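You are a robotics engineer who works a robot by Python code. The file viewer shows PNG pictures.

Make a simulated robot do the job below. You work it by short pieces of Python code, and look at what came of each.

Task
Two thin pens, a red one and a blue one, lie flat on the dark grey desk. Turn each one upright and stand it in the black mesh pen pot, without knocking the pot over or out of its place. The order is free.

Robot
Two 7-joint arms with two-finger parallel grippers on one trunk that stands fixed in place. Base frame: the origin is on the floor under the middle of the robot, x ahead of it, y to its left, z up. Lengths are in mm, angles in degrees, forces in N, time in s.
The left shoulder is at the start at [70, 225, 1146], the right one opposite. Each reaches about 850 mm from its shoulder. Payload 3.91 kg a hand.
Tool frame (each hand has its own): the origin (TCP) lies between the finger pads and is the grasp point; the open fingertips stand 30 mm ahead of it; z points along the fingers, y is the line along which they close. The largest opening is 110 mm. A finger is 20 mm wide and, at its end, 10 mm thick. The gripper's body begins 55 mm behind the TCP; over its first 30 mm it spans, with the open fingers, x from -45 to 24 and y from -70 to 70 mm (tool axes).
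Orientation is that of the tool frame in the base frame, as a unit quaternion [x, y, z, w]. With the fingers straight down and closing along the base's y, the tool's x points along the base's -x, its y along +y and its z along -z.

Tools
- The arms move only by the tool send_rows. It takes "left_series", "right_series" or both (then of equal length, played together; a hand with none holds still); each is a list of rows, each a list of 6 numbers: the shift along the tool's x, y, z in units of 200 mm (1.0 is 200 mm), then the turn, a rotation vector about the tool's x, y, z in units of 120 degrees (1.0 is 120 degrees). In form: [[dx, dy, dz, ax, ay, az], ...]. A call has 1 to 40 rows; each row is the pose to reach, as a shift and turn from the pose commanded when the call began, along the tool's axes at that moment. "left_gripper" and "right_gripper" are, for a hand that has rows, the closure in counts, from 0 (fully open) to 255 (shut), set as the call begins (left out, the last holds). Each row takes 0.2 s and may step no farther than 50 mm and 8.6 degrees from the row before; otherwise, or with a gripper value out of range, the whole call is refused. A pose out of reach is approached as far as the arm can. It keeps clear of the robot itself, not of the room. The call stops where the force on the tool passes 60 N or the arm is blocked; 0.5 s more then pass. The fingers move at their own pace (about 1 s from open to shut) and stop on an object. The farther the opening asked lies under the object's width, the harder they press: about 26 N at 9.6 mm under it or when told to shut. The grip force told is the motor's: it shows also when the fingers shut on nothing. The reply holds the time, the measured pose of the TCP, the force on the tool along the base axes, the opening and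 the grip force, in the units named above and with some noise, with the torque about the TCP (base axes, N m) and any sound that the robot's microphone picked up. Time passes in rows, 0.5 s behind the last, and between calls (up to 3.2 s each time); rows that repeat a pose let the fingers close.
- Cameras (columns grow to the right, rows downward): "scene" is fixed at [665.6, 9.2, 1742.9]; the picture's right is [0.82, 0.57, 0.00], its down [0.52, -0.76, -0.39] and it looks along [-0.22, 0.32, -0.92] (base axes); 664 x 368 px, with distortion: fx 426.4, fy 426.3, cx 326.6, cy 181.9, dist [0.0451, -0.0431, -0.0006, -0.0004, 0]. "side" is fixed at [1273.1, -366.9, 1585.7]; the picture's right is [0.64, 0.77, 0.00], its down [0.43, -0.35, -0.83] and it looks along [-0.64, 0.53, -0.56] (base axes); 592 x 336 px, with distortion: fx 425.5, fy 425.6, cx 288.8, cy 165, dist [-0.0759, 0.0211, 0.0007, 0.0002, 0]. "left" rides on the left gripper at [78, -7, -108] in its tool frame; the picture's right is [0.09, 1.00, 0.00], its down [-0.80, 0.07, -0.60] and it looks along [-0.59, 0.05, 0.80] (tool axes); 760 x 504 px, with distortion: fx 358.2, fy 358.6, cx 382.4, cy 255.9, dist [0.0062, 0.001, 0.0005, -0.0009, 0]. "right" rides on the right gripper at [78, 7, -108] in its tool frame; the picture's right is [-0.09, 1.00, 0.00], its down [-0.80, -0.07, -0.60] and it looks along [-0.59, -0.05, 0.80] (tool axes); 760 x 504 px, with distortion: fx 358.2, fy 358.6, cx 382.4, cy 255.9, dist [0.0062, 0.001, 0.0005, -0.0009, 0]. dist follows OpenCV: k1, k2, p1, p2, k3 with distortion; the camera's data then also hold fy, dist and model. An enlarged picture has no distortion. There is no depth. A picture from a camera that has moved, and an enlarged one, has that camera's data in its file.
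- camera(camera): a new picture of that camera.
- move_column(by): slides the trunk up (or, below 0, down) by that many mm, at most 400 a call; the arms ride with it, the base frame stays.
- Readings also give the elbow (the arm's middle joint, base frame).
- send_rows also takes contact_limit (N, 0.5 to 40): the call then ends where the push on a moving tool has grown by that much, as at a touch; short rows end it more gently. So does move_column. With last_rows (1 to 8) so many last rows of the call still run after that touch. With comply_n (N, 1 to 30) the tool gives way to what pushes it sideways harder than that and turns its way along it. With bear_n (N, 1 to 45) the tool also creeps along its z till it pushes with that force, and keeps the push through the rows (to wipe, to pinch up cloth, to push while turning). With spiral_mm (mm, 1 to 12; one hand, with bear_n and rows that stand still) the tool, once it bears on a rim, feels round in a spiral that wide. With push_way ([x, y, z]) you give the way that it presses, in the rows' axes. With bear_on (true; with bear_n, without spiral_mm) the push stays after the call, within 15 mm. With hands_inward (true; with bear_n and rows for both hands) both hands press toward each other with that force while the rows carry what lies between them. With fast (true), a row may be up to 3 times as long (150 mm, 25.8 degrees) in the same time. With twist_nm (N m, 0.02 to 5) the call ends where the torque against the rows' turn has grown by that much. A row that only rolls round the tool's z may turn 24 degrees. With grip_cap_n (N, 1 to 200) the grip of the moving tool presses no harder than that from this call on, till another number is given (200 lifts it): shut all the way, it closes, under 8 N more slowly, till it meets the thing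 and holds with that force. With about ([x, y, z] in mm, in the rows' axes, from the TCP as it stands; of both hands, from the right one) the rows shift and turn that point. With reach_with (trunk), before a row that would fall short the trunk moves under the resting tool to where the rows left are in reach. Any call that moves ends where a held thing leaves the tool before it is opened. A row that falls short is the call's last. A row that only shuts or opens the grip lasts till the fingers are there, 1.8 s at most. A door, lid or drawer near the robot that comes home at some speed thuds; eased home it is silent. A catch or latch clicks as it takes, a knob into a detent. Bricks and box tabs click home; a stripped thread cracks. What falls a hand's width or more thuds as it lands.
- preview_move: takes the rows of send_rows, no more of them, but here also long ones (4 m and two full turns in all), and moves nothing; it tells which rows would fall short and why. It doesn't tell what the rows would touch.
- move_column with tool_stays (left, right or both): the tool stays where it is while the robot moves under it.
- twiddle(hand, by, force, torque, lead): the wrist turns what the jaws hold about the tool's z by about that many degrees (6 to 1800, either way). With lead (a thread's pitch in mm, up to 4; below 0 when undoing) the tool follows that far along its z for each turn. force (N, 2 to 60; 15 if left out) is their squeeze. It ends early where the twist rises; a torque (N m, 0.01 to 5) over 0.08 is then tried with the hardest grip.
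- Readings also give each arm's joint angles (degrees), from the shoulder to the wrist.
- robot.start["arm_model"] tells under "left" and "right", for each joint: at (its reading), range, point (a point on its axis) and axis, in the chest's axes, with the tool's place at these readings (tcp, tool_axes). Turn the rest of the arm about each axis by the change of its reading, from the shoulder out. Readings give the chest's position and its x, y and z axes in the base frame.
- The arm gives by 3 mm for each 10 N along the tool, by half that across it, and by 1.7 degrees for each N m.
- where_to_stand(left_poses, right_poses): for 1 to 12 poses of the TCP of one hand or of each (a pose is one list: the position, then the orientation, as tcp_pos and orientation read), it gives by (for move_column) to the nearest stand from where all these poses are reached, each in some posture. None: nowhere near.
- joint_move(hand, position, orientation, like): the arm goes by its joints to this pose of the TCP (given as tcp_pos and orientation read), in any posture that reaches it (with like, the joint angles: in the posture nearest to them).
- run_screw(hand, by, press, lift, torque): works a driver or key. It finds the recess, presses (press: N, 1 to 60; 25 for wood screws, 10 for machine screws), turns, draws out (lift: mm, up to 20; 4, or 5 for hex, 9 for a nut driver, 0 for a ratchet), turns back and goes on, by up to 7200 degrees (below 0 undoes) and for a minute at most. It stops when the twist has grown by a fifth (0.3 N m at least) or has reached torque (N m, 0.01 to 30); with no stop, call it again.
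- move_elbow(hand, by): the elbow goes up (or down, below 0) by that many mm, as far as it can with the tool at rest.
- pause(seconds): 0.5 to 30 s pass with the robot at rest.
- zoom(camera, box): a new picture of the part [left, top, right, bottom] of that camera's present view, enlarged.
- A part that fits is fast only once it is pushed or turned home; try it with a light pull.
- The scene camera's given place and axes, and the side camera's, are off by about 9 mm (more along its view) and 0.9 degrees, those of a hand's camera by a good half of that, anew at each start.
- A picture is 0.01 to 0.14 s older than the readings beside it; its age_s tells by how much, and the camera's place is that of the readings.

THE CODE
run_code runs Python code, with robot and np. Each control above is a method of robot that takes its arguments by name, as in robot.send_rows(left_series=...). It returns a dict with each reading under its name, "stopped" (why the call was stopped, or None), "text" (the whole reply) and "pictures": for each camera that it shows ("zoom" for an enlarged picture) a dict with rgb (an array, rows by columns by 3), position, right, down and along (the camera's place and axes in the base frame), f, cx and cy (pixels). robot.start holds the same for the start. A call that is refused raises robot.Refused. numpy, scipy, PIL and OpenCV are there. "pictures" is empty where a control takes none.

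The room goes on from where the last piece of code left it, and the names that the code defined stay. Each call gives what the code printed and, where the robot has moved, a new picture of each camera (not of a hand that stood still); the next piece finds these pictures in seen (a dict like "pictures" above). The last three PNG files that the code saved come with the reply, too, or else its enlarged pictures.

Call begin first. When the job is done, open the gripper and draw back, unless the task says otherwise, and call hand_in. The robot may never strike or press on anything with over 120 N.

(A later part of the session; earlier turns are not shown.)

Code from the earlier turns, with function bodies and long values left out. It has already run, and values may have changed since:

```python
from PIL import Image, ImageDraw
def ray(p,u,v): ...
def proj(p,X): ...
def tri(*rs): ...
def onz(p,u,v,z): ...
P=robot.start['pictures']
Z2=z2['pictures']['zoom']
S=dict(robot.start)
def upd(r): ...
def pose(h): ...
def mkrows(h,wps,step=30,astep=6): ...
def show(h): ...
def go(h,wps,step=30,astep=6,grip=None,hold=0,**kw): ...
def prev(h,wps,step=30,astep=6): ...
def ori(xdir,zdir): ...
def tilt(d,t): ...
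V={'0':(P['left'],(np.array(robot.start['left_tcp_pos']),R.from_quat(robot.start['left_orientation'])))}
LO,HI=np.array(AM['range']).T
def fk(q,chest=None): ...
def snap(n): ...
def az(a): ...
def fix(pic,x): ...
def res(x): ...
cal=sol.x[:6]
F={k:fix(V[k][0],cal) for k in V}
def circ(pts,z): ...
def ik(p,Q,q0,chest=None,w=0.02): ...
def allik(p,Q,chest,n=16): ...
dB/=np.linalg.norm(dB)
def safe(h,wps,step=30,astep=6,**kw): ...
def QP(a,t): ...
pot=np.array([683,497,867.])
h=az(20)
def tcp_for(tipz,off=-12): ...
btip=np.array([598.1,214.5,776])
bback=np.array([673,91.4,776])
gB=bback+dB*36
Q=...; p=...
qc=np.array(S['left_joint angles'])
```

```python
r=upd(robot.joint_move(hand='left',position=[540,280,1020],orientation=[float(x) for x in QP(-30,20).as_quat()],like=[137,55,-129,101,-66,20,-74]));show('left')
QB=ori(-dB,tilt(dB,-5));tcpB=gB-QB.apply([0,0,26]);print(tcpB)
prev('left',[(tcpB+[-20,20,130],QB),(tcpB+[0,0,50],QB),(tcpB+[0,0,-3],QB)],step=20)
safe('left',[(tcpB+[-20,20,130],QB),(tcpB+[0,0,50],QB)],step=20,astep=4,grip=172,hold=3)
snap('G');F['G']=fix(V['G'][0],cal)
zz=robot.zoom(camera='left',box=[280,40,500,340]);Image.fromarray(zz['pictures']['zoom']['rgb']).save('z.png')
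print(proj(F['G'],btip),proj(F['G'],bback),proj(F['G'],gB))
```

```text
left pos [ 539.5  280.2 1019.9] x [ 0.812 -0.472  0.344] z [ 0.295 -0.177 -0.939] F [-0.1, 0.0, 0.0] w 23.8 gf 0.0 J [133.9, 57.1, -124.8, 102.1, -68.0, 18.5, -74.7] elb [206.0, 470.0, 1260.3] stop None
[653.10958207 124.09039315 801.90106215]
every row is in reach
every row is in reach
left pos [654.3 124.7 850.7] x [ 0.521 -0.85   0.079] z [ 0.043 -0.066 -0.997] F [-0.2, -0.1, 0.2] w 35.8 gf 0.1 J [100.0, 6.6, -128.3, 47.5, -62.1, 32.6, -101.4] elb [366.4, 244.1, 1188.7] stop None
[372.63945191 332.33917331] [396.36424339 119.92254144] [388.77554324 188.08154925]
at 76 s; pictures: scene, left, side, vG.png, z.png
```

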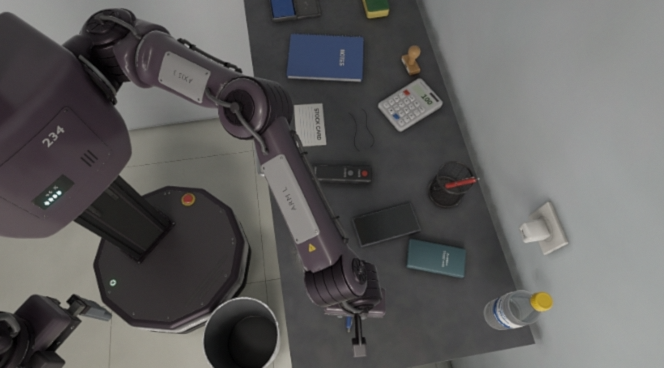

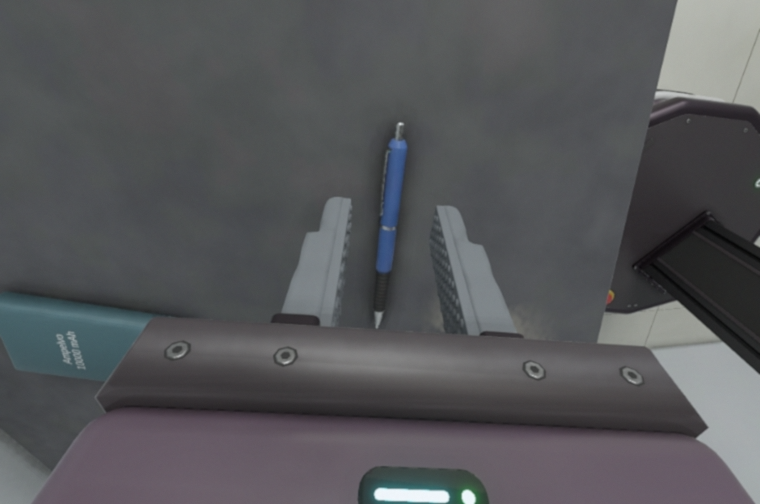

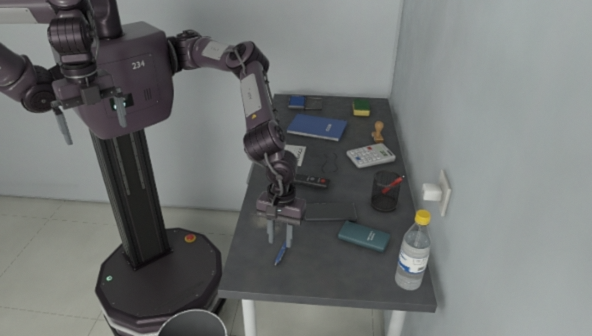

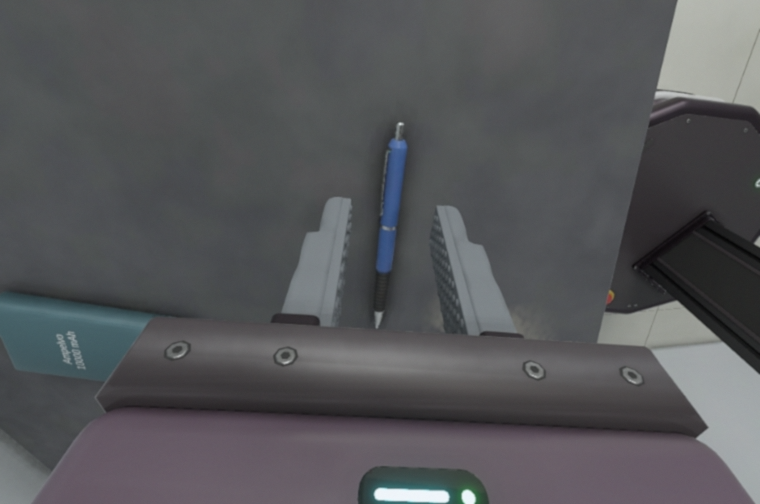

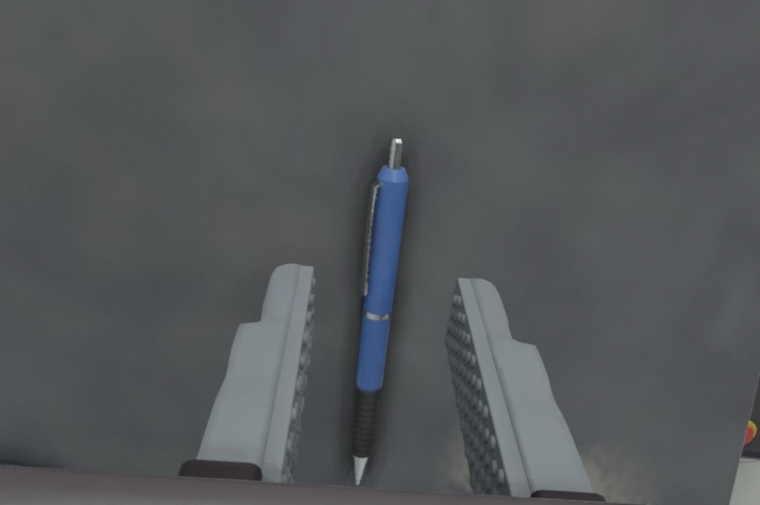

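```python
btip=onz(F['G'],377.5,329,775.5);bback=onz(F['G'],400.5,123,775.5);print(btip,bback,np.linalg.norm(btip-bback))
dB=(btip-bback)/np.linalg.norm(btip-bback);gB=bback+dB*35
QB=ori(-dB,tilt(dB,-5));tcpB=gB-QB.apply([0,0.7,26]);print(tcpB)
safe('left',[(tcpB+[0,0,12],QB)],step=12,hold=3)
safe('left',[(tcpB+[0,0,-6],QB)],step=1.5,contact_limit=3)
zz=robot.zoom(camera='left',box=[290,110,490,340])
```

```text
[596.9 210.3 775.5] [670.4  91.4 775.5] 139.78361849658924
[651.40045876 123.46658485 801.40106215]
every row is in reach
left pos [650.9 122.7 815.2] x [ 0.522 -0.848  0.089] z [ 0.048 -0.075 -0.996] F [-0.6, 0.2, -0.6] w 35.8 gf 0.0 J [96.2, 6.9, -128.1, 47.3, -58.9, 30.0, -100.5] elb [365.1, 241.6, 1169.3] stop None
every row is in reach
left pos [652.6 124.2 801.1] x [ 0.522 -0.848  0.088] z [ 0.049 -0.073 -0.996] F [-0.3, 0.1, 0.2] w 35.8 gf 0.1 J [94.5, 6.3, -128.8, 45.5, -57.8, 30.0, -100.8] elb [368.5, 243.5, 1159.1] stop stopped in row 12 (left hand): the force on the tool changed by as much as was asked; the commanded pose now lies on the row's line, as far along as the tool got
at 80 s; pictures: scene, left, side, 135_zoom.png
```

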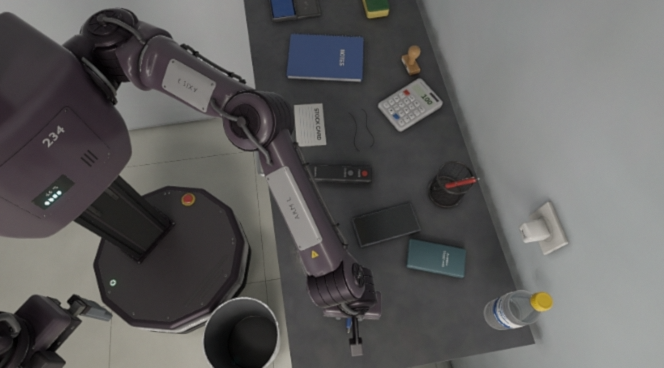

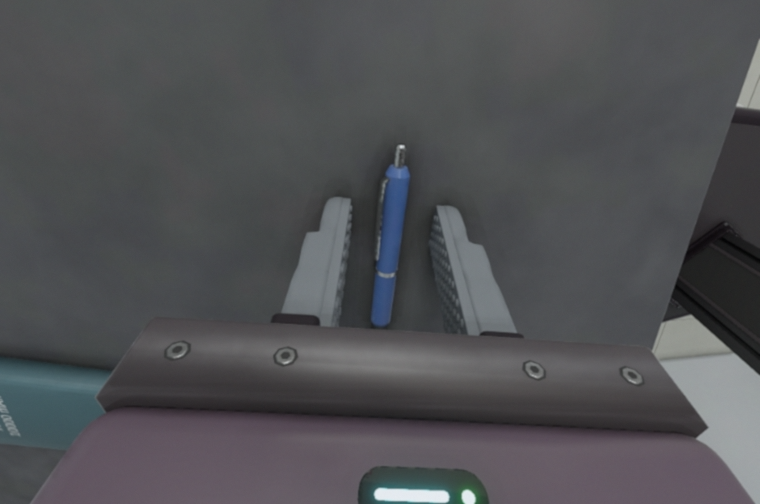

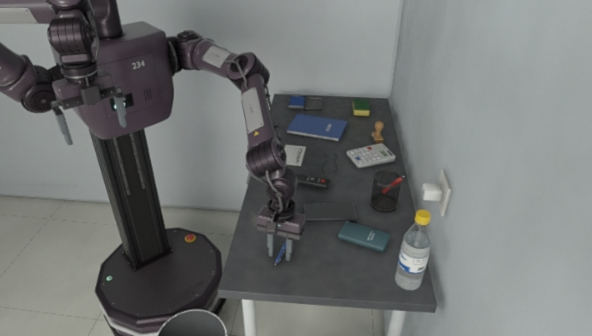

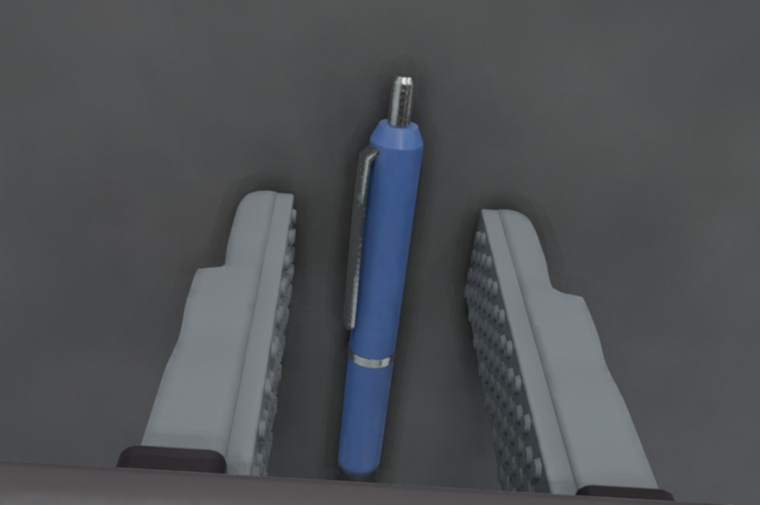

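```python
p,Q=pose('left')
go('left',[(p+[0,0,0.6],None)],hold=1)
r=upd(robot.send_rows(left_series=[[0]*6]*8,left_gripper=255,grip_cap_n=16));show('left')
pG,QG=pose('left')
tipT=QG.inv().apply(btip-pG);backT=QG.inv().apply(bback-pG);print(tipT,backT)
if 7<S['left_gripper_width']<15:
    safe('left',[(pG+[0,0,10],None),(pG+[-10,10,40],None)],step=5,hold=3)
zz=robot.zoom(camera='left',box=[290,110,490,340])
z3=robot.zoom(camera='side',box=[230,190,340,280])
```

```text
left pos [652.2 125.7 801. ] x [ 0.522 -0.848  0.089] z [ 0.05  -0.074 -0.996] F [-0.3, 0.2, 0.4] w 35.8 gf 0.0 J [94.5, 6.3, -128.8, 45.4, -57.7, 30.0, -100.9] elb [368.5, 243.5, 1159.1] stop None
left pos [652.6 125.4 801.4] x [ 0.522 -0.848  0.089] z [ 0.048 -0.075 -0.996] F [0.3, -0.4, -0.6] w 11.1 gf 16.1 J [94.4, 6.2, -128.9, 45.1, -57.8, 30.4, -101.0] elb [367.5, 242.2, 1158.1] stop None
[-103.39331926    2.92285408   16.81036753] [35.84147311  2.71542798 29.1833044 ]
every row is in reach
left pos [641.3 134.  841.4] x [ 0.525 -0.847  0.089] z [ 0.047 -0.076 -0.996] F [0.8, 0.2, 0.4] w 11.1 gf 15.7 J [100.4, 11.3, -126.2, 54.5, -61.0, 28.6, -100.0] elb [361.5, 266.4, 1188.6] stop None
at 86 s; pictures: scene, left, side, 141_zoom.png, 142_zoom.png
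```

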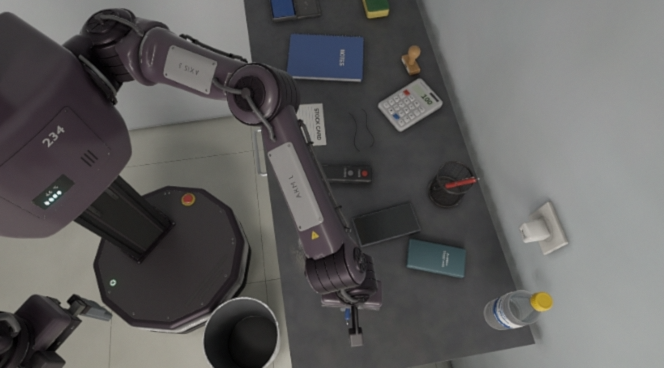

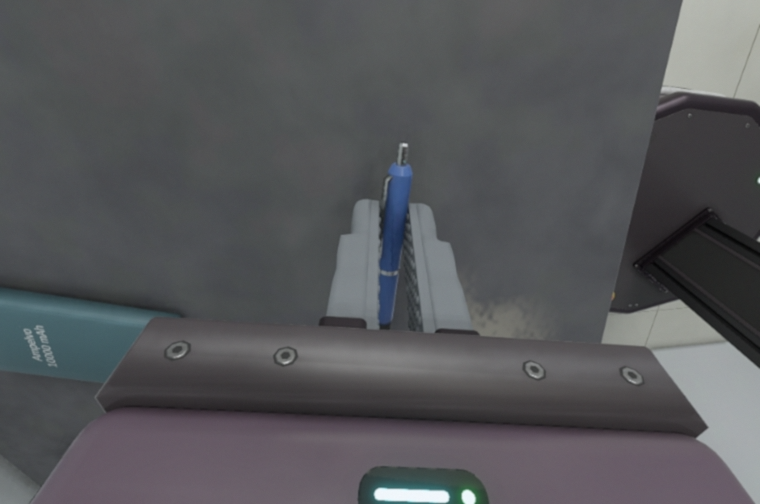

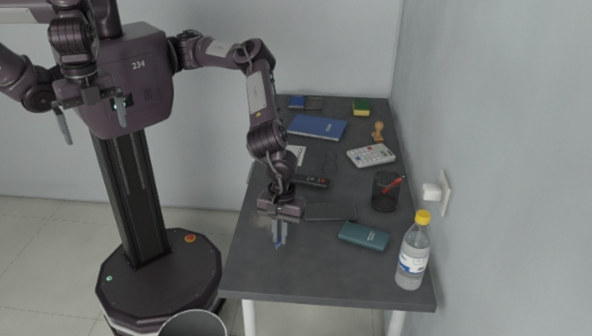

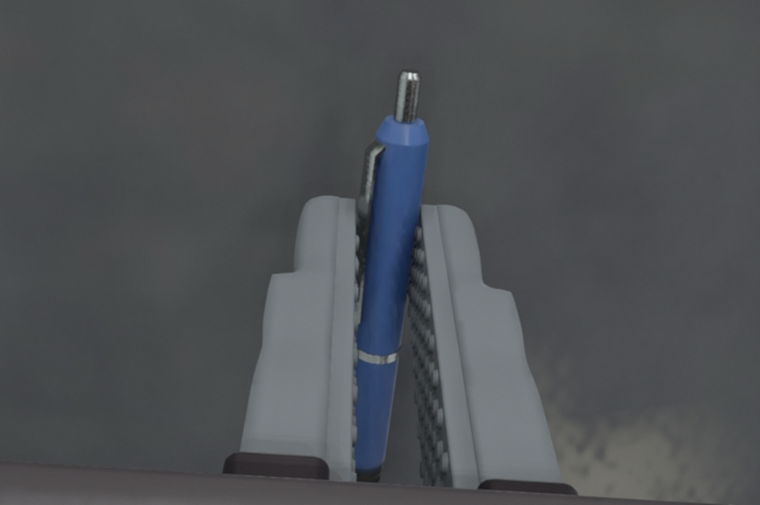

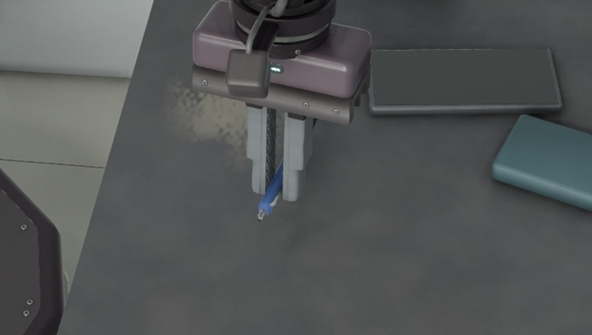

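```python
tipT[1]=backT[1]=1.5
safe('left',[([580,220,1000],QP(-45,15))],step=20,astep=4)
Qp=QP(20,85);lat=az(-70)
def tcp_for(tipz,off=-6,l=18):
    t=pot+h*off+lat*l;t[2]=tipz;return t-Qp.apply(tipT)
print(tcp_for(920),tcp_for(783))
W=[([540,330,1040],QP(-10,45)),([560,440,1040],Qp),(tcp_for(925),Qp),(tcp_for(780),Qp)]
prev('left',W,step=30,astep=6)
```

```text
every row is in reach
left pos [580.3 221.2 999.3] x [ 0.687 -0.679  0.26 ] z [ 0.184 -0.183 -0.966] F [0.5, 0.0, 0.0] w 11.1 gf 16.0 J [120.2, 42.9, -115.6, 87.6, -70.6, 22.1, -88.3] elb [275.9, 418.3, 1257.0] stop None
[ 675.73658142  476.79739859 1024.46499653] [675.73658142 476.79739859 887.46499653]
every row is in reach
at 89 s; pictures: scene, left, side
```

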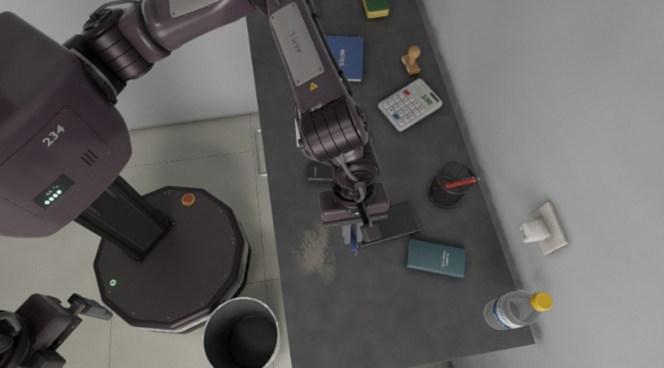

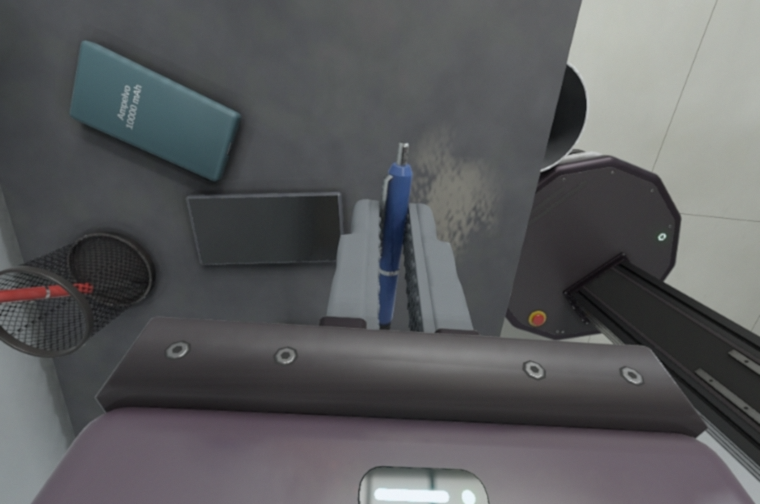

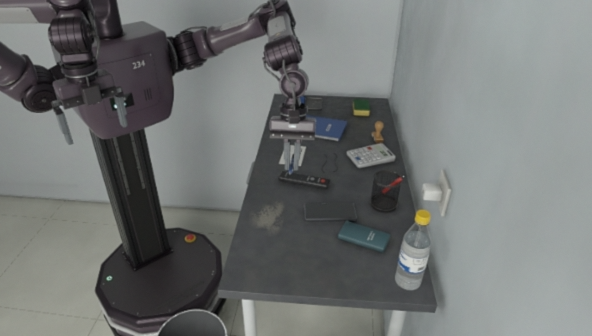

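```python
safe('left',W[:2],step=20,astep=4)
safe('left',[(tcp_for(925),Qp),(tcp_for(890),Qp)],step=15,hold=3)
z3=robot.zoom(camera='side',box=[320,110,450,220])
z1=robot.zoom(camera='scene',box=[390,120,520,220])
A=z3['pictures']['zoom'];B=z1['pictures']['zoom']
p,Q=pose('left');print(p+Q.apply(tipT))
```

```text
every row is in reach
left pos [ 560.3  439.9 1041.7] x [0.081 0.027 0.996] z [ 0.939  0.332 -0.086] F [-0.4, -0.1, -0.9] w 11.1 gf 16.0 J [105.1, 94.7, -124.7, 122.2, 21.0, -45.9, -101.5] elb [64.7, 525.8, 1137.1] stop None
every row is in reach
left pos [676.6 476.6 993.7] x [0.084 0.028 0.996] z [ 0.936  0.34  -0.088] F [-0.4, -0.3, 0.6] w 11.1 gf 15.9 J [96.5, 72.3, -122.6, 92.9, 19.5, -40.0, -85.1] elb [178.2, 506.7, 1149.4] stop None
[684.16129241 478.04555347 889.22151343]
at 98 s; pictures: scene, left, side, 152_zoom.png, 153_zoom.png
```

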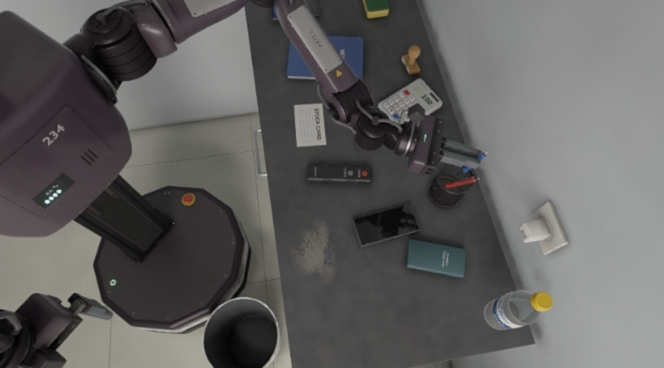

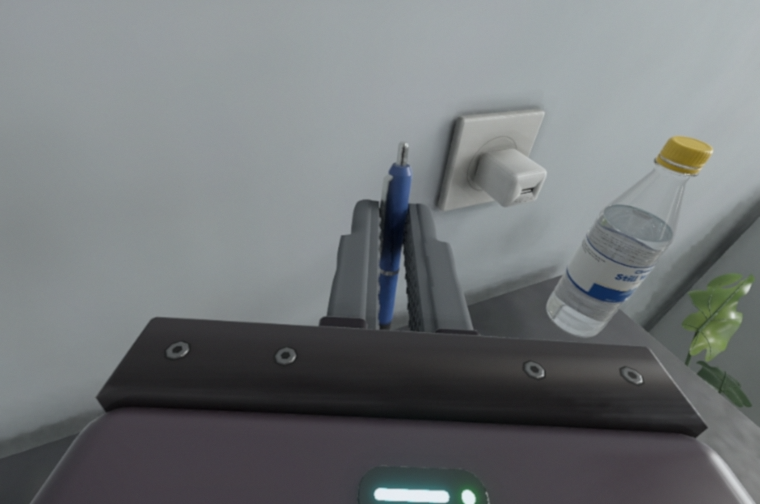

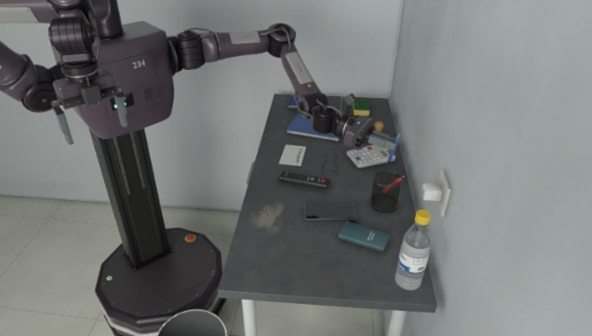

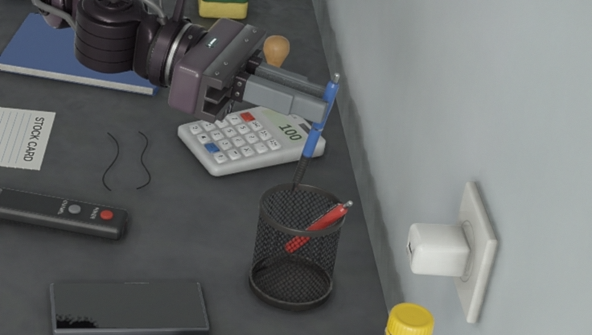

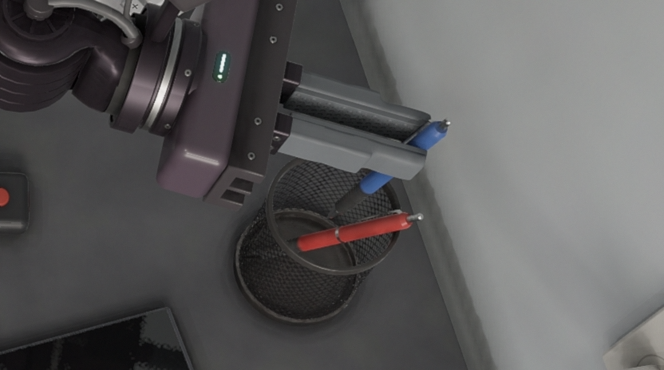

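```python
c=tri(ray(A,302,209),ray(B,333,212));t=tri(ray(A,292,194),ray(B,328,217));b=tri(ray(A,338,74),ray(B,448,123))
rb=tri(ray(A,352,203),ray(B,423,217));rg=tri(ray(A,288,249),ray(B,298,245))
for n,x in(('pot',c),('btip',t),('bback',b),('rback',rb),('rgrip',rg)):
    d=x[0]-c[0];print(n,x,'along',round(d@h,1),'lat',round(d@lat,1),'z',round(d[2],1))
d=rb[0]-rg[0];print('red lean',np.degrees(np.arccos(d[2]/np.linalg.norm(d))))
```

```text
pot (array([685.7, 490.5, 868.6]), [2.4, 2.4]) along 0.0 lat 0.0 z 0.0
btip (array([684.3, 472.4, 893.5]), [2.5, 2.5]) along -7.5 lat 16.5 z 24.9
bback (array([ 707.5,  479.1, 1030.6]), [3.1, 3.1]) along 16.6 lat 18.2 z 162.0
rback (array([730.2, 503.5, 894. ]), [2.3, 2.3]) along 46.3 lat 3.0 z 25.4
rgrip (array([679.6, 485.5, 819. ]), [3.1, 3.1]) along -7.4 lat 2.6 z -49.6
red lean 35.60581380709713
at 98 s; pictures: none, as the robot has not moved
```

```python
safe('left',[(tcp_for(875,l=21),Qp),(tcp_for(800,l=21),Qp)],step=4,contact_limit=2.5)
p,Q=pose('left');print(p+Q.apply(tipT))
z3=robot.zoom(camera='side',box=[320,120,450,220])
z1=robot.zoom(camera='scene',box=[390,130,520,220])
```

```text
every row is in reach
left pos [676.3 475.4 903.6] x [0.084 0.037 0.996] z [ 0.934  0.345 -0.091] F [0.0, 0.0, 0.1] w 11.0 gf 15.6 J [82.6, 63.9, -123.7, 82.8, 32.7, -40.4, -83.7] elb [214.7, 487.3, 1116.0] stop None
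[683.85283144 476.01950239 799.1127382 ]
at 103 s; pictures: scene, left, side, 157_zoom.png, 158_zoom.png
```

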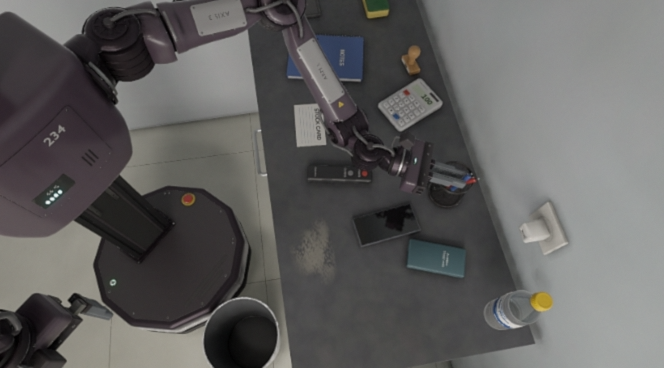

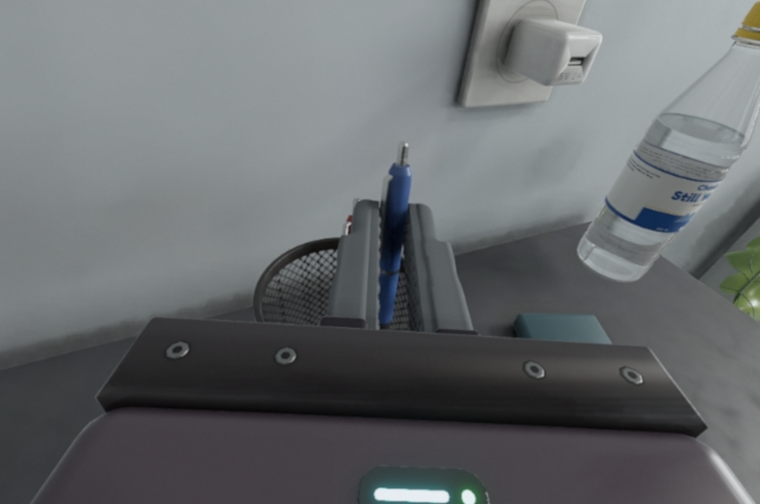

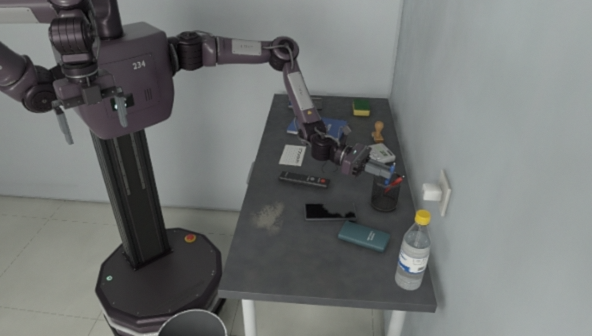

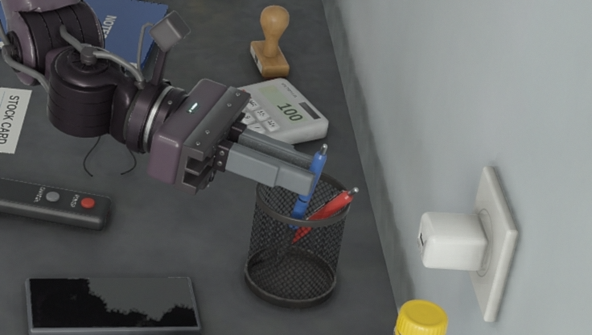

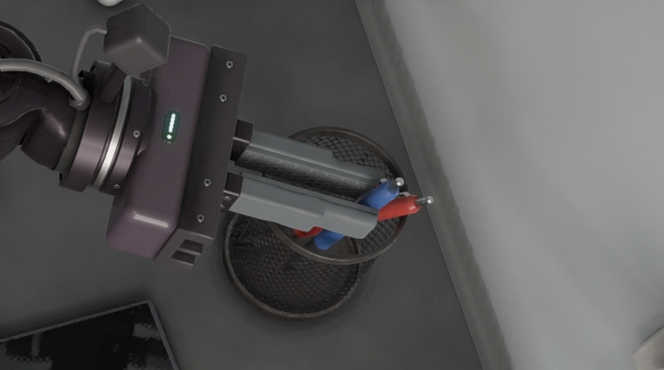

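```python
safe('left',[(tcp_for(783,l=21),Qp)],step=1.5,contact_limit=2)
p,Q=pose('left');print(p+Q.apply(tipT))
Image.fromarray(robot.zoom(camera='side',box=[320,120,450,220])['pictures']['zoom']['rgb']).save('pre.png')
if S['stopped'] is None:
    r=upd(robot.send_rows(left_series=[[0]*6]*7,left_gripper=203));show('left')
    p,Q=pose('left')
    safe('left',[(p+Q.apply([0,0,-30])+[0,0,10],None),(p+Q.apply([0,0,-90])+[0,0,80],None)],step=10,hold=2)
Image.fromarray(robot.zoom(camera='side',box=[320,120,450,220])['pictures']['zoom']['rgb']).save('a.png')
Image.fromarray(robot.zoom(camera='scene',box=[390,130,520,220])['pictures']['zoom']['rgb']).save('b.png')
```

```text
every row is in reach
left pos [677.  473.4 888. ] x [0.076 0.032 0.997] z [ 0.935  0.346 -0.083] F [0.5, -0.6, 0.3] w 11.0 gf 15.6 J [80.4, 61.9, -124.2, 80.6, 35.3, -40.7, -83.4] elb [223.0, 484.1, 1110.3] stop None
[685.37234482 474.46571298 783.57880952]
left pos [677.1 473.2 888.1] x [0.075 0.032 0.997] z [ 0.938  0.338 -0.081] F [-0.2, 0.7, -0.5] w 22.1 gf 0.0 J [80.4, 62.1, -124.2, 80.6, 35.2, -40.0, -83.3] elb [220.3, 480.6, 1112.1] stop None
every row is in reach
left pos [592.8 442.4 975.3] x [0.078 0.032 0.996] z [ 0.938  0.337 -0.084] F [-0.6, -0.5, 0.5] w 22.1 gf 0.0 J [86.0, 82.6, -118.5, 110.8, 35.5, -45.0, -101.4] elb [122.8, 519.7, 1132.7] stop None
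at 111 s; pictures: scene, left, side, pre.png, a.png, b.png
```

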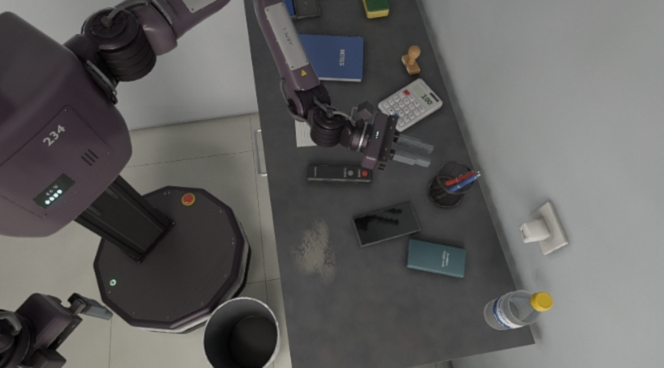

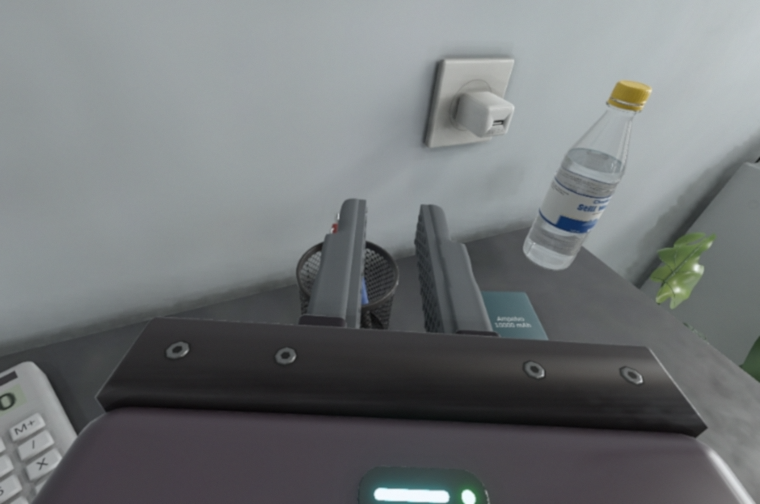

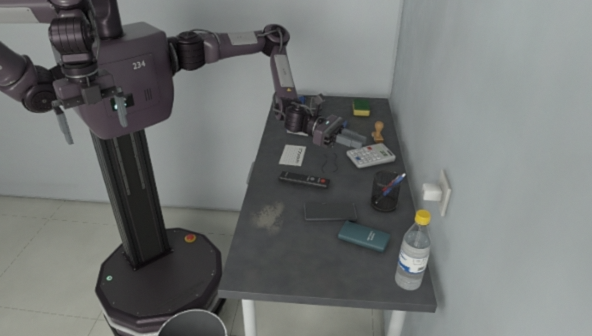

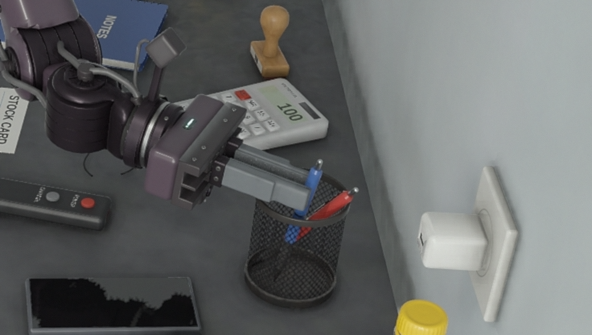

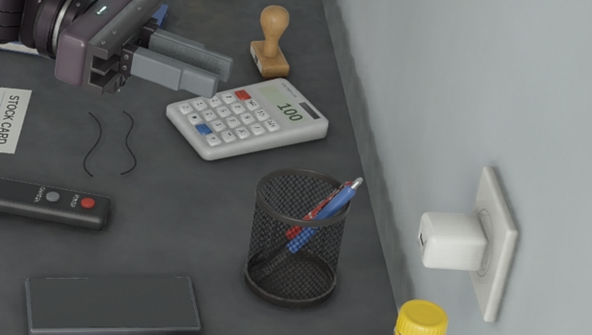

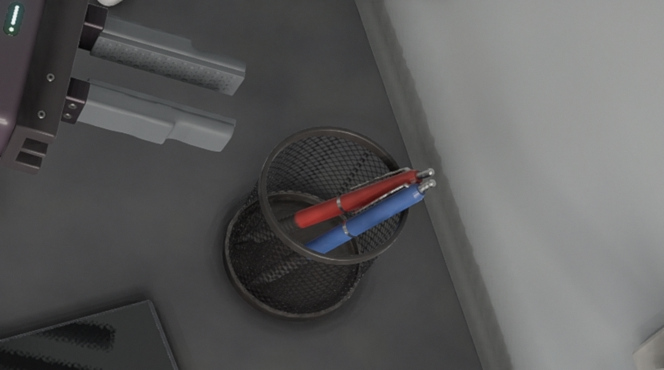

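```python
safe('left',[([520,410,1050],QP(20,50))],step=20,astep=4,grip=0,hold=2)
upd(robot.pause(seconds=4))
Image.fromarray(robot.zoom(camera='left',box=[290,100,490,320])['pictures']['zoom']['rgb']).save('a.png')
n=robot.zoom(camera='scene',box=[400,140,520,230])['pictures']['zoom']['rgb']
Image.fromarray(np.hstack([Z2['rgb'],n])).save('b.png')
s=robot.camera(camera='scene')['pictures']['scene']['rgb']
Image.fromarray(np.hstack([P['scene']['rgb'],s])).save('c.png')
```

```text
every row is in reach
left pos [ 519.5  410.2 1050.5] x [0.606 0.218 0.765] z [ 0.718  0.264 -0.644] F [0.6, 1.0, 1.0] w 110.0 gf 0.1 J [109.7, 84.8, -91.0, 121.4, -75.1, -29.7, -40.3] elb [114.5, 522.2, 1162.6] stop None
at 117 s; pictures: scene, left, side, a.png, b.png, c.png
```

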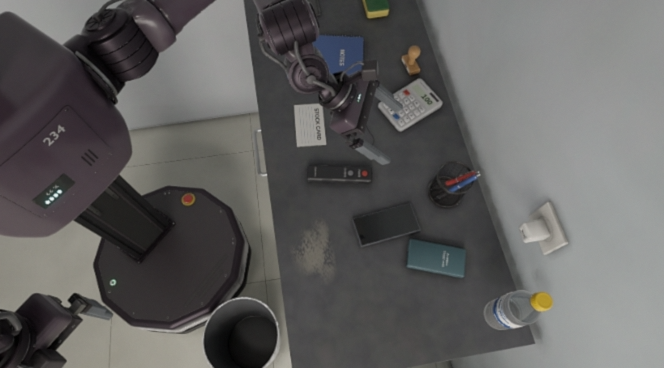

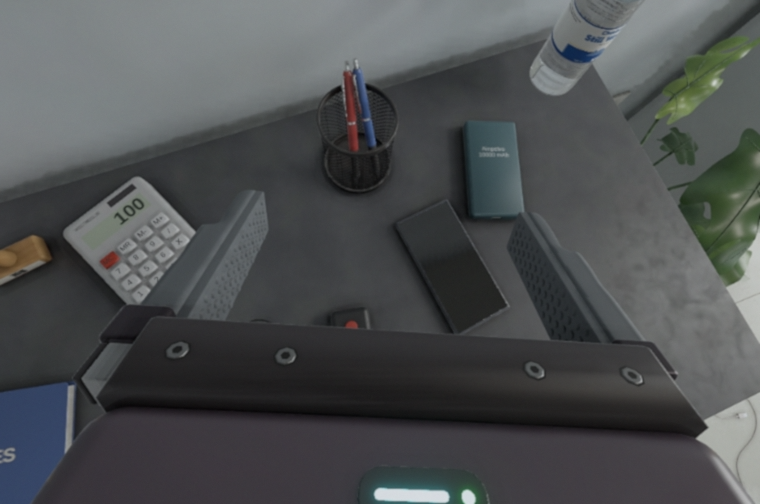

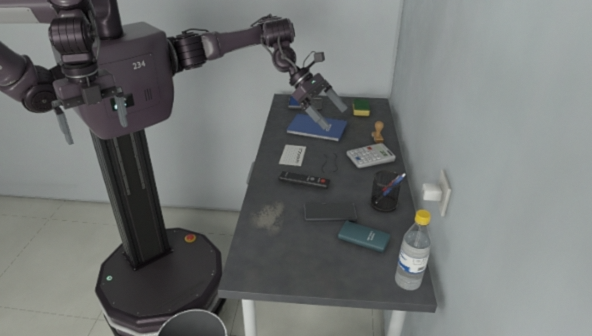

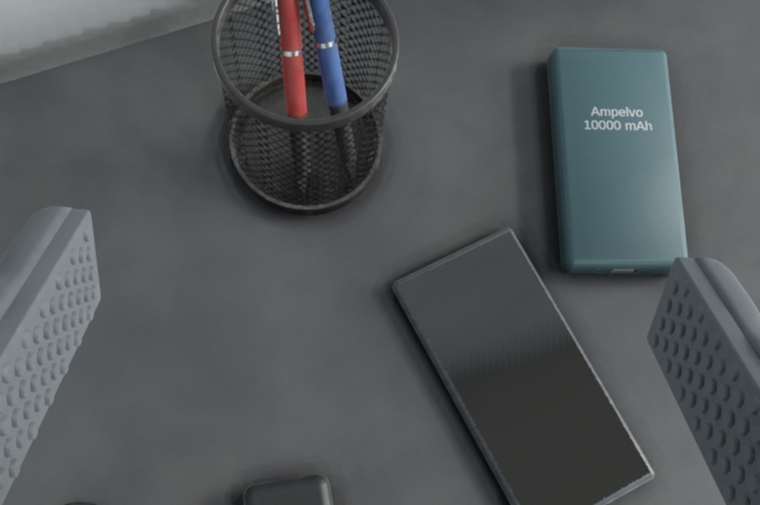

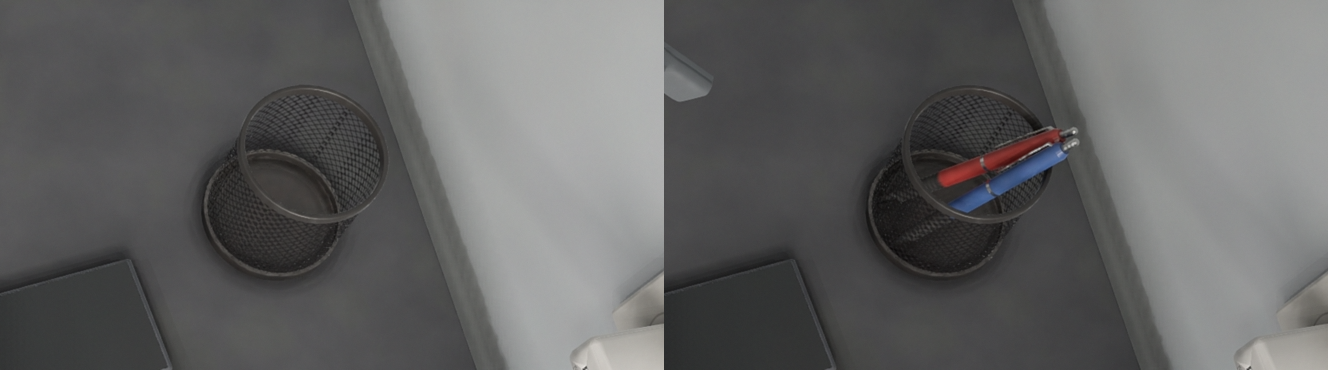

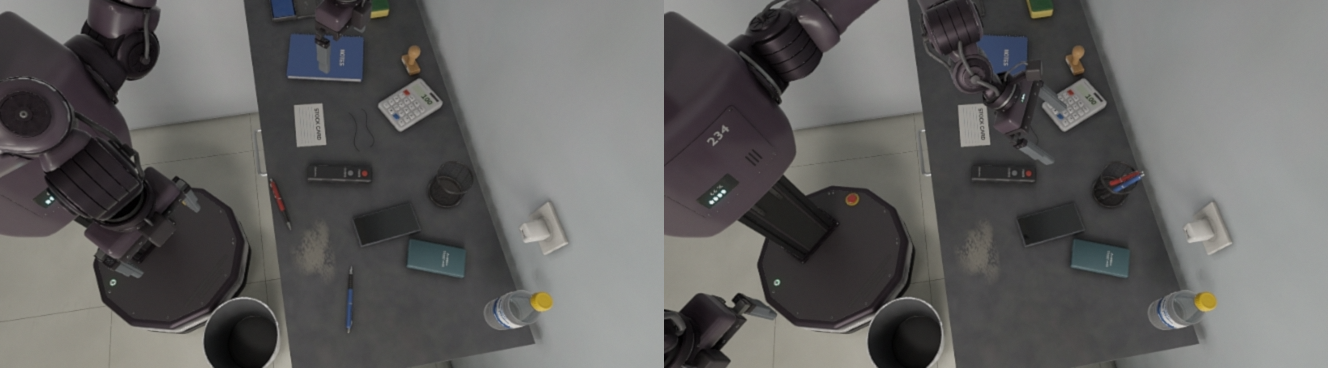

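Request:
hand_in()

```text
Handed in.
```

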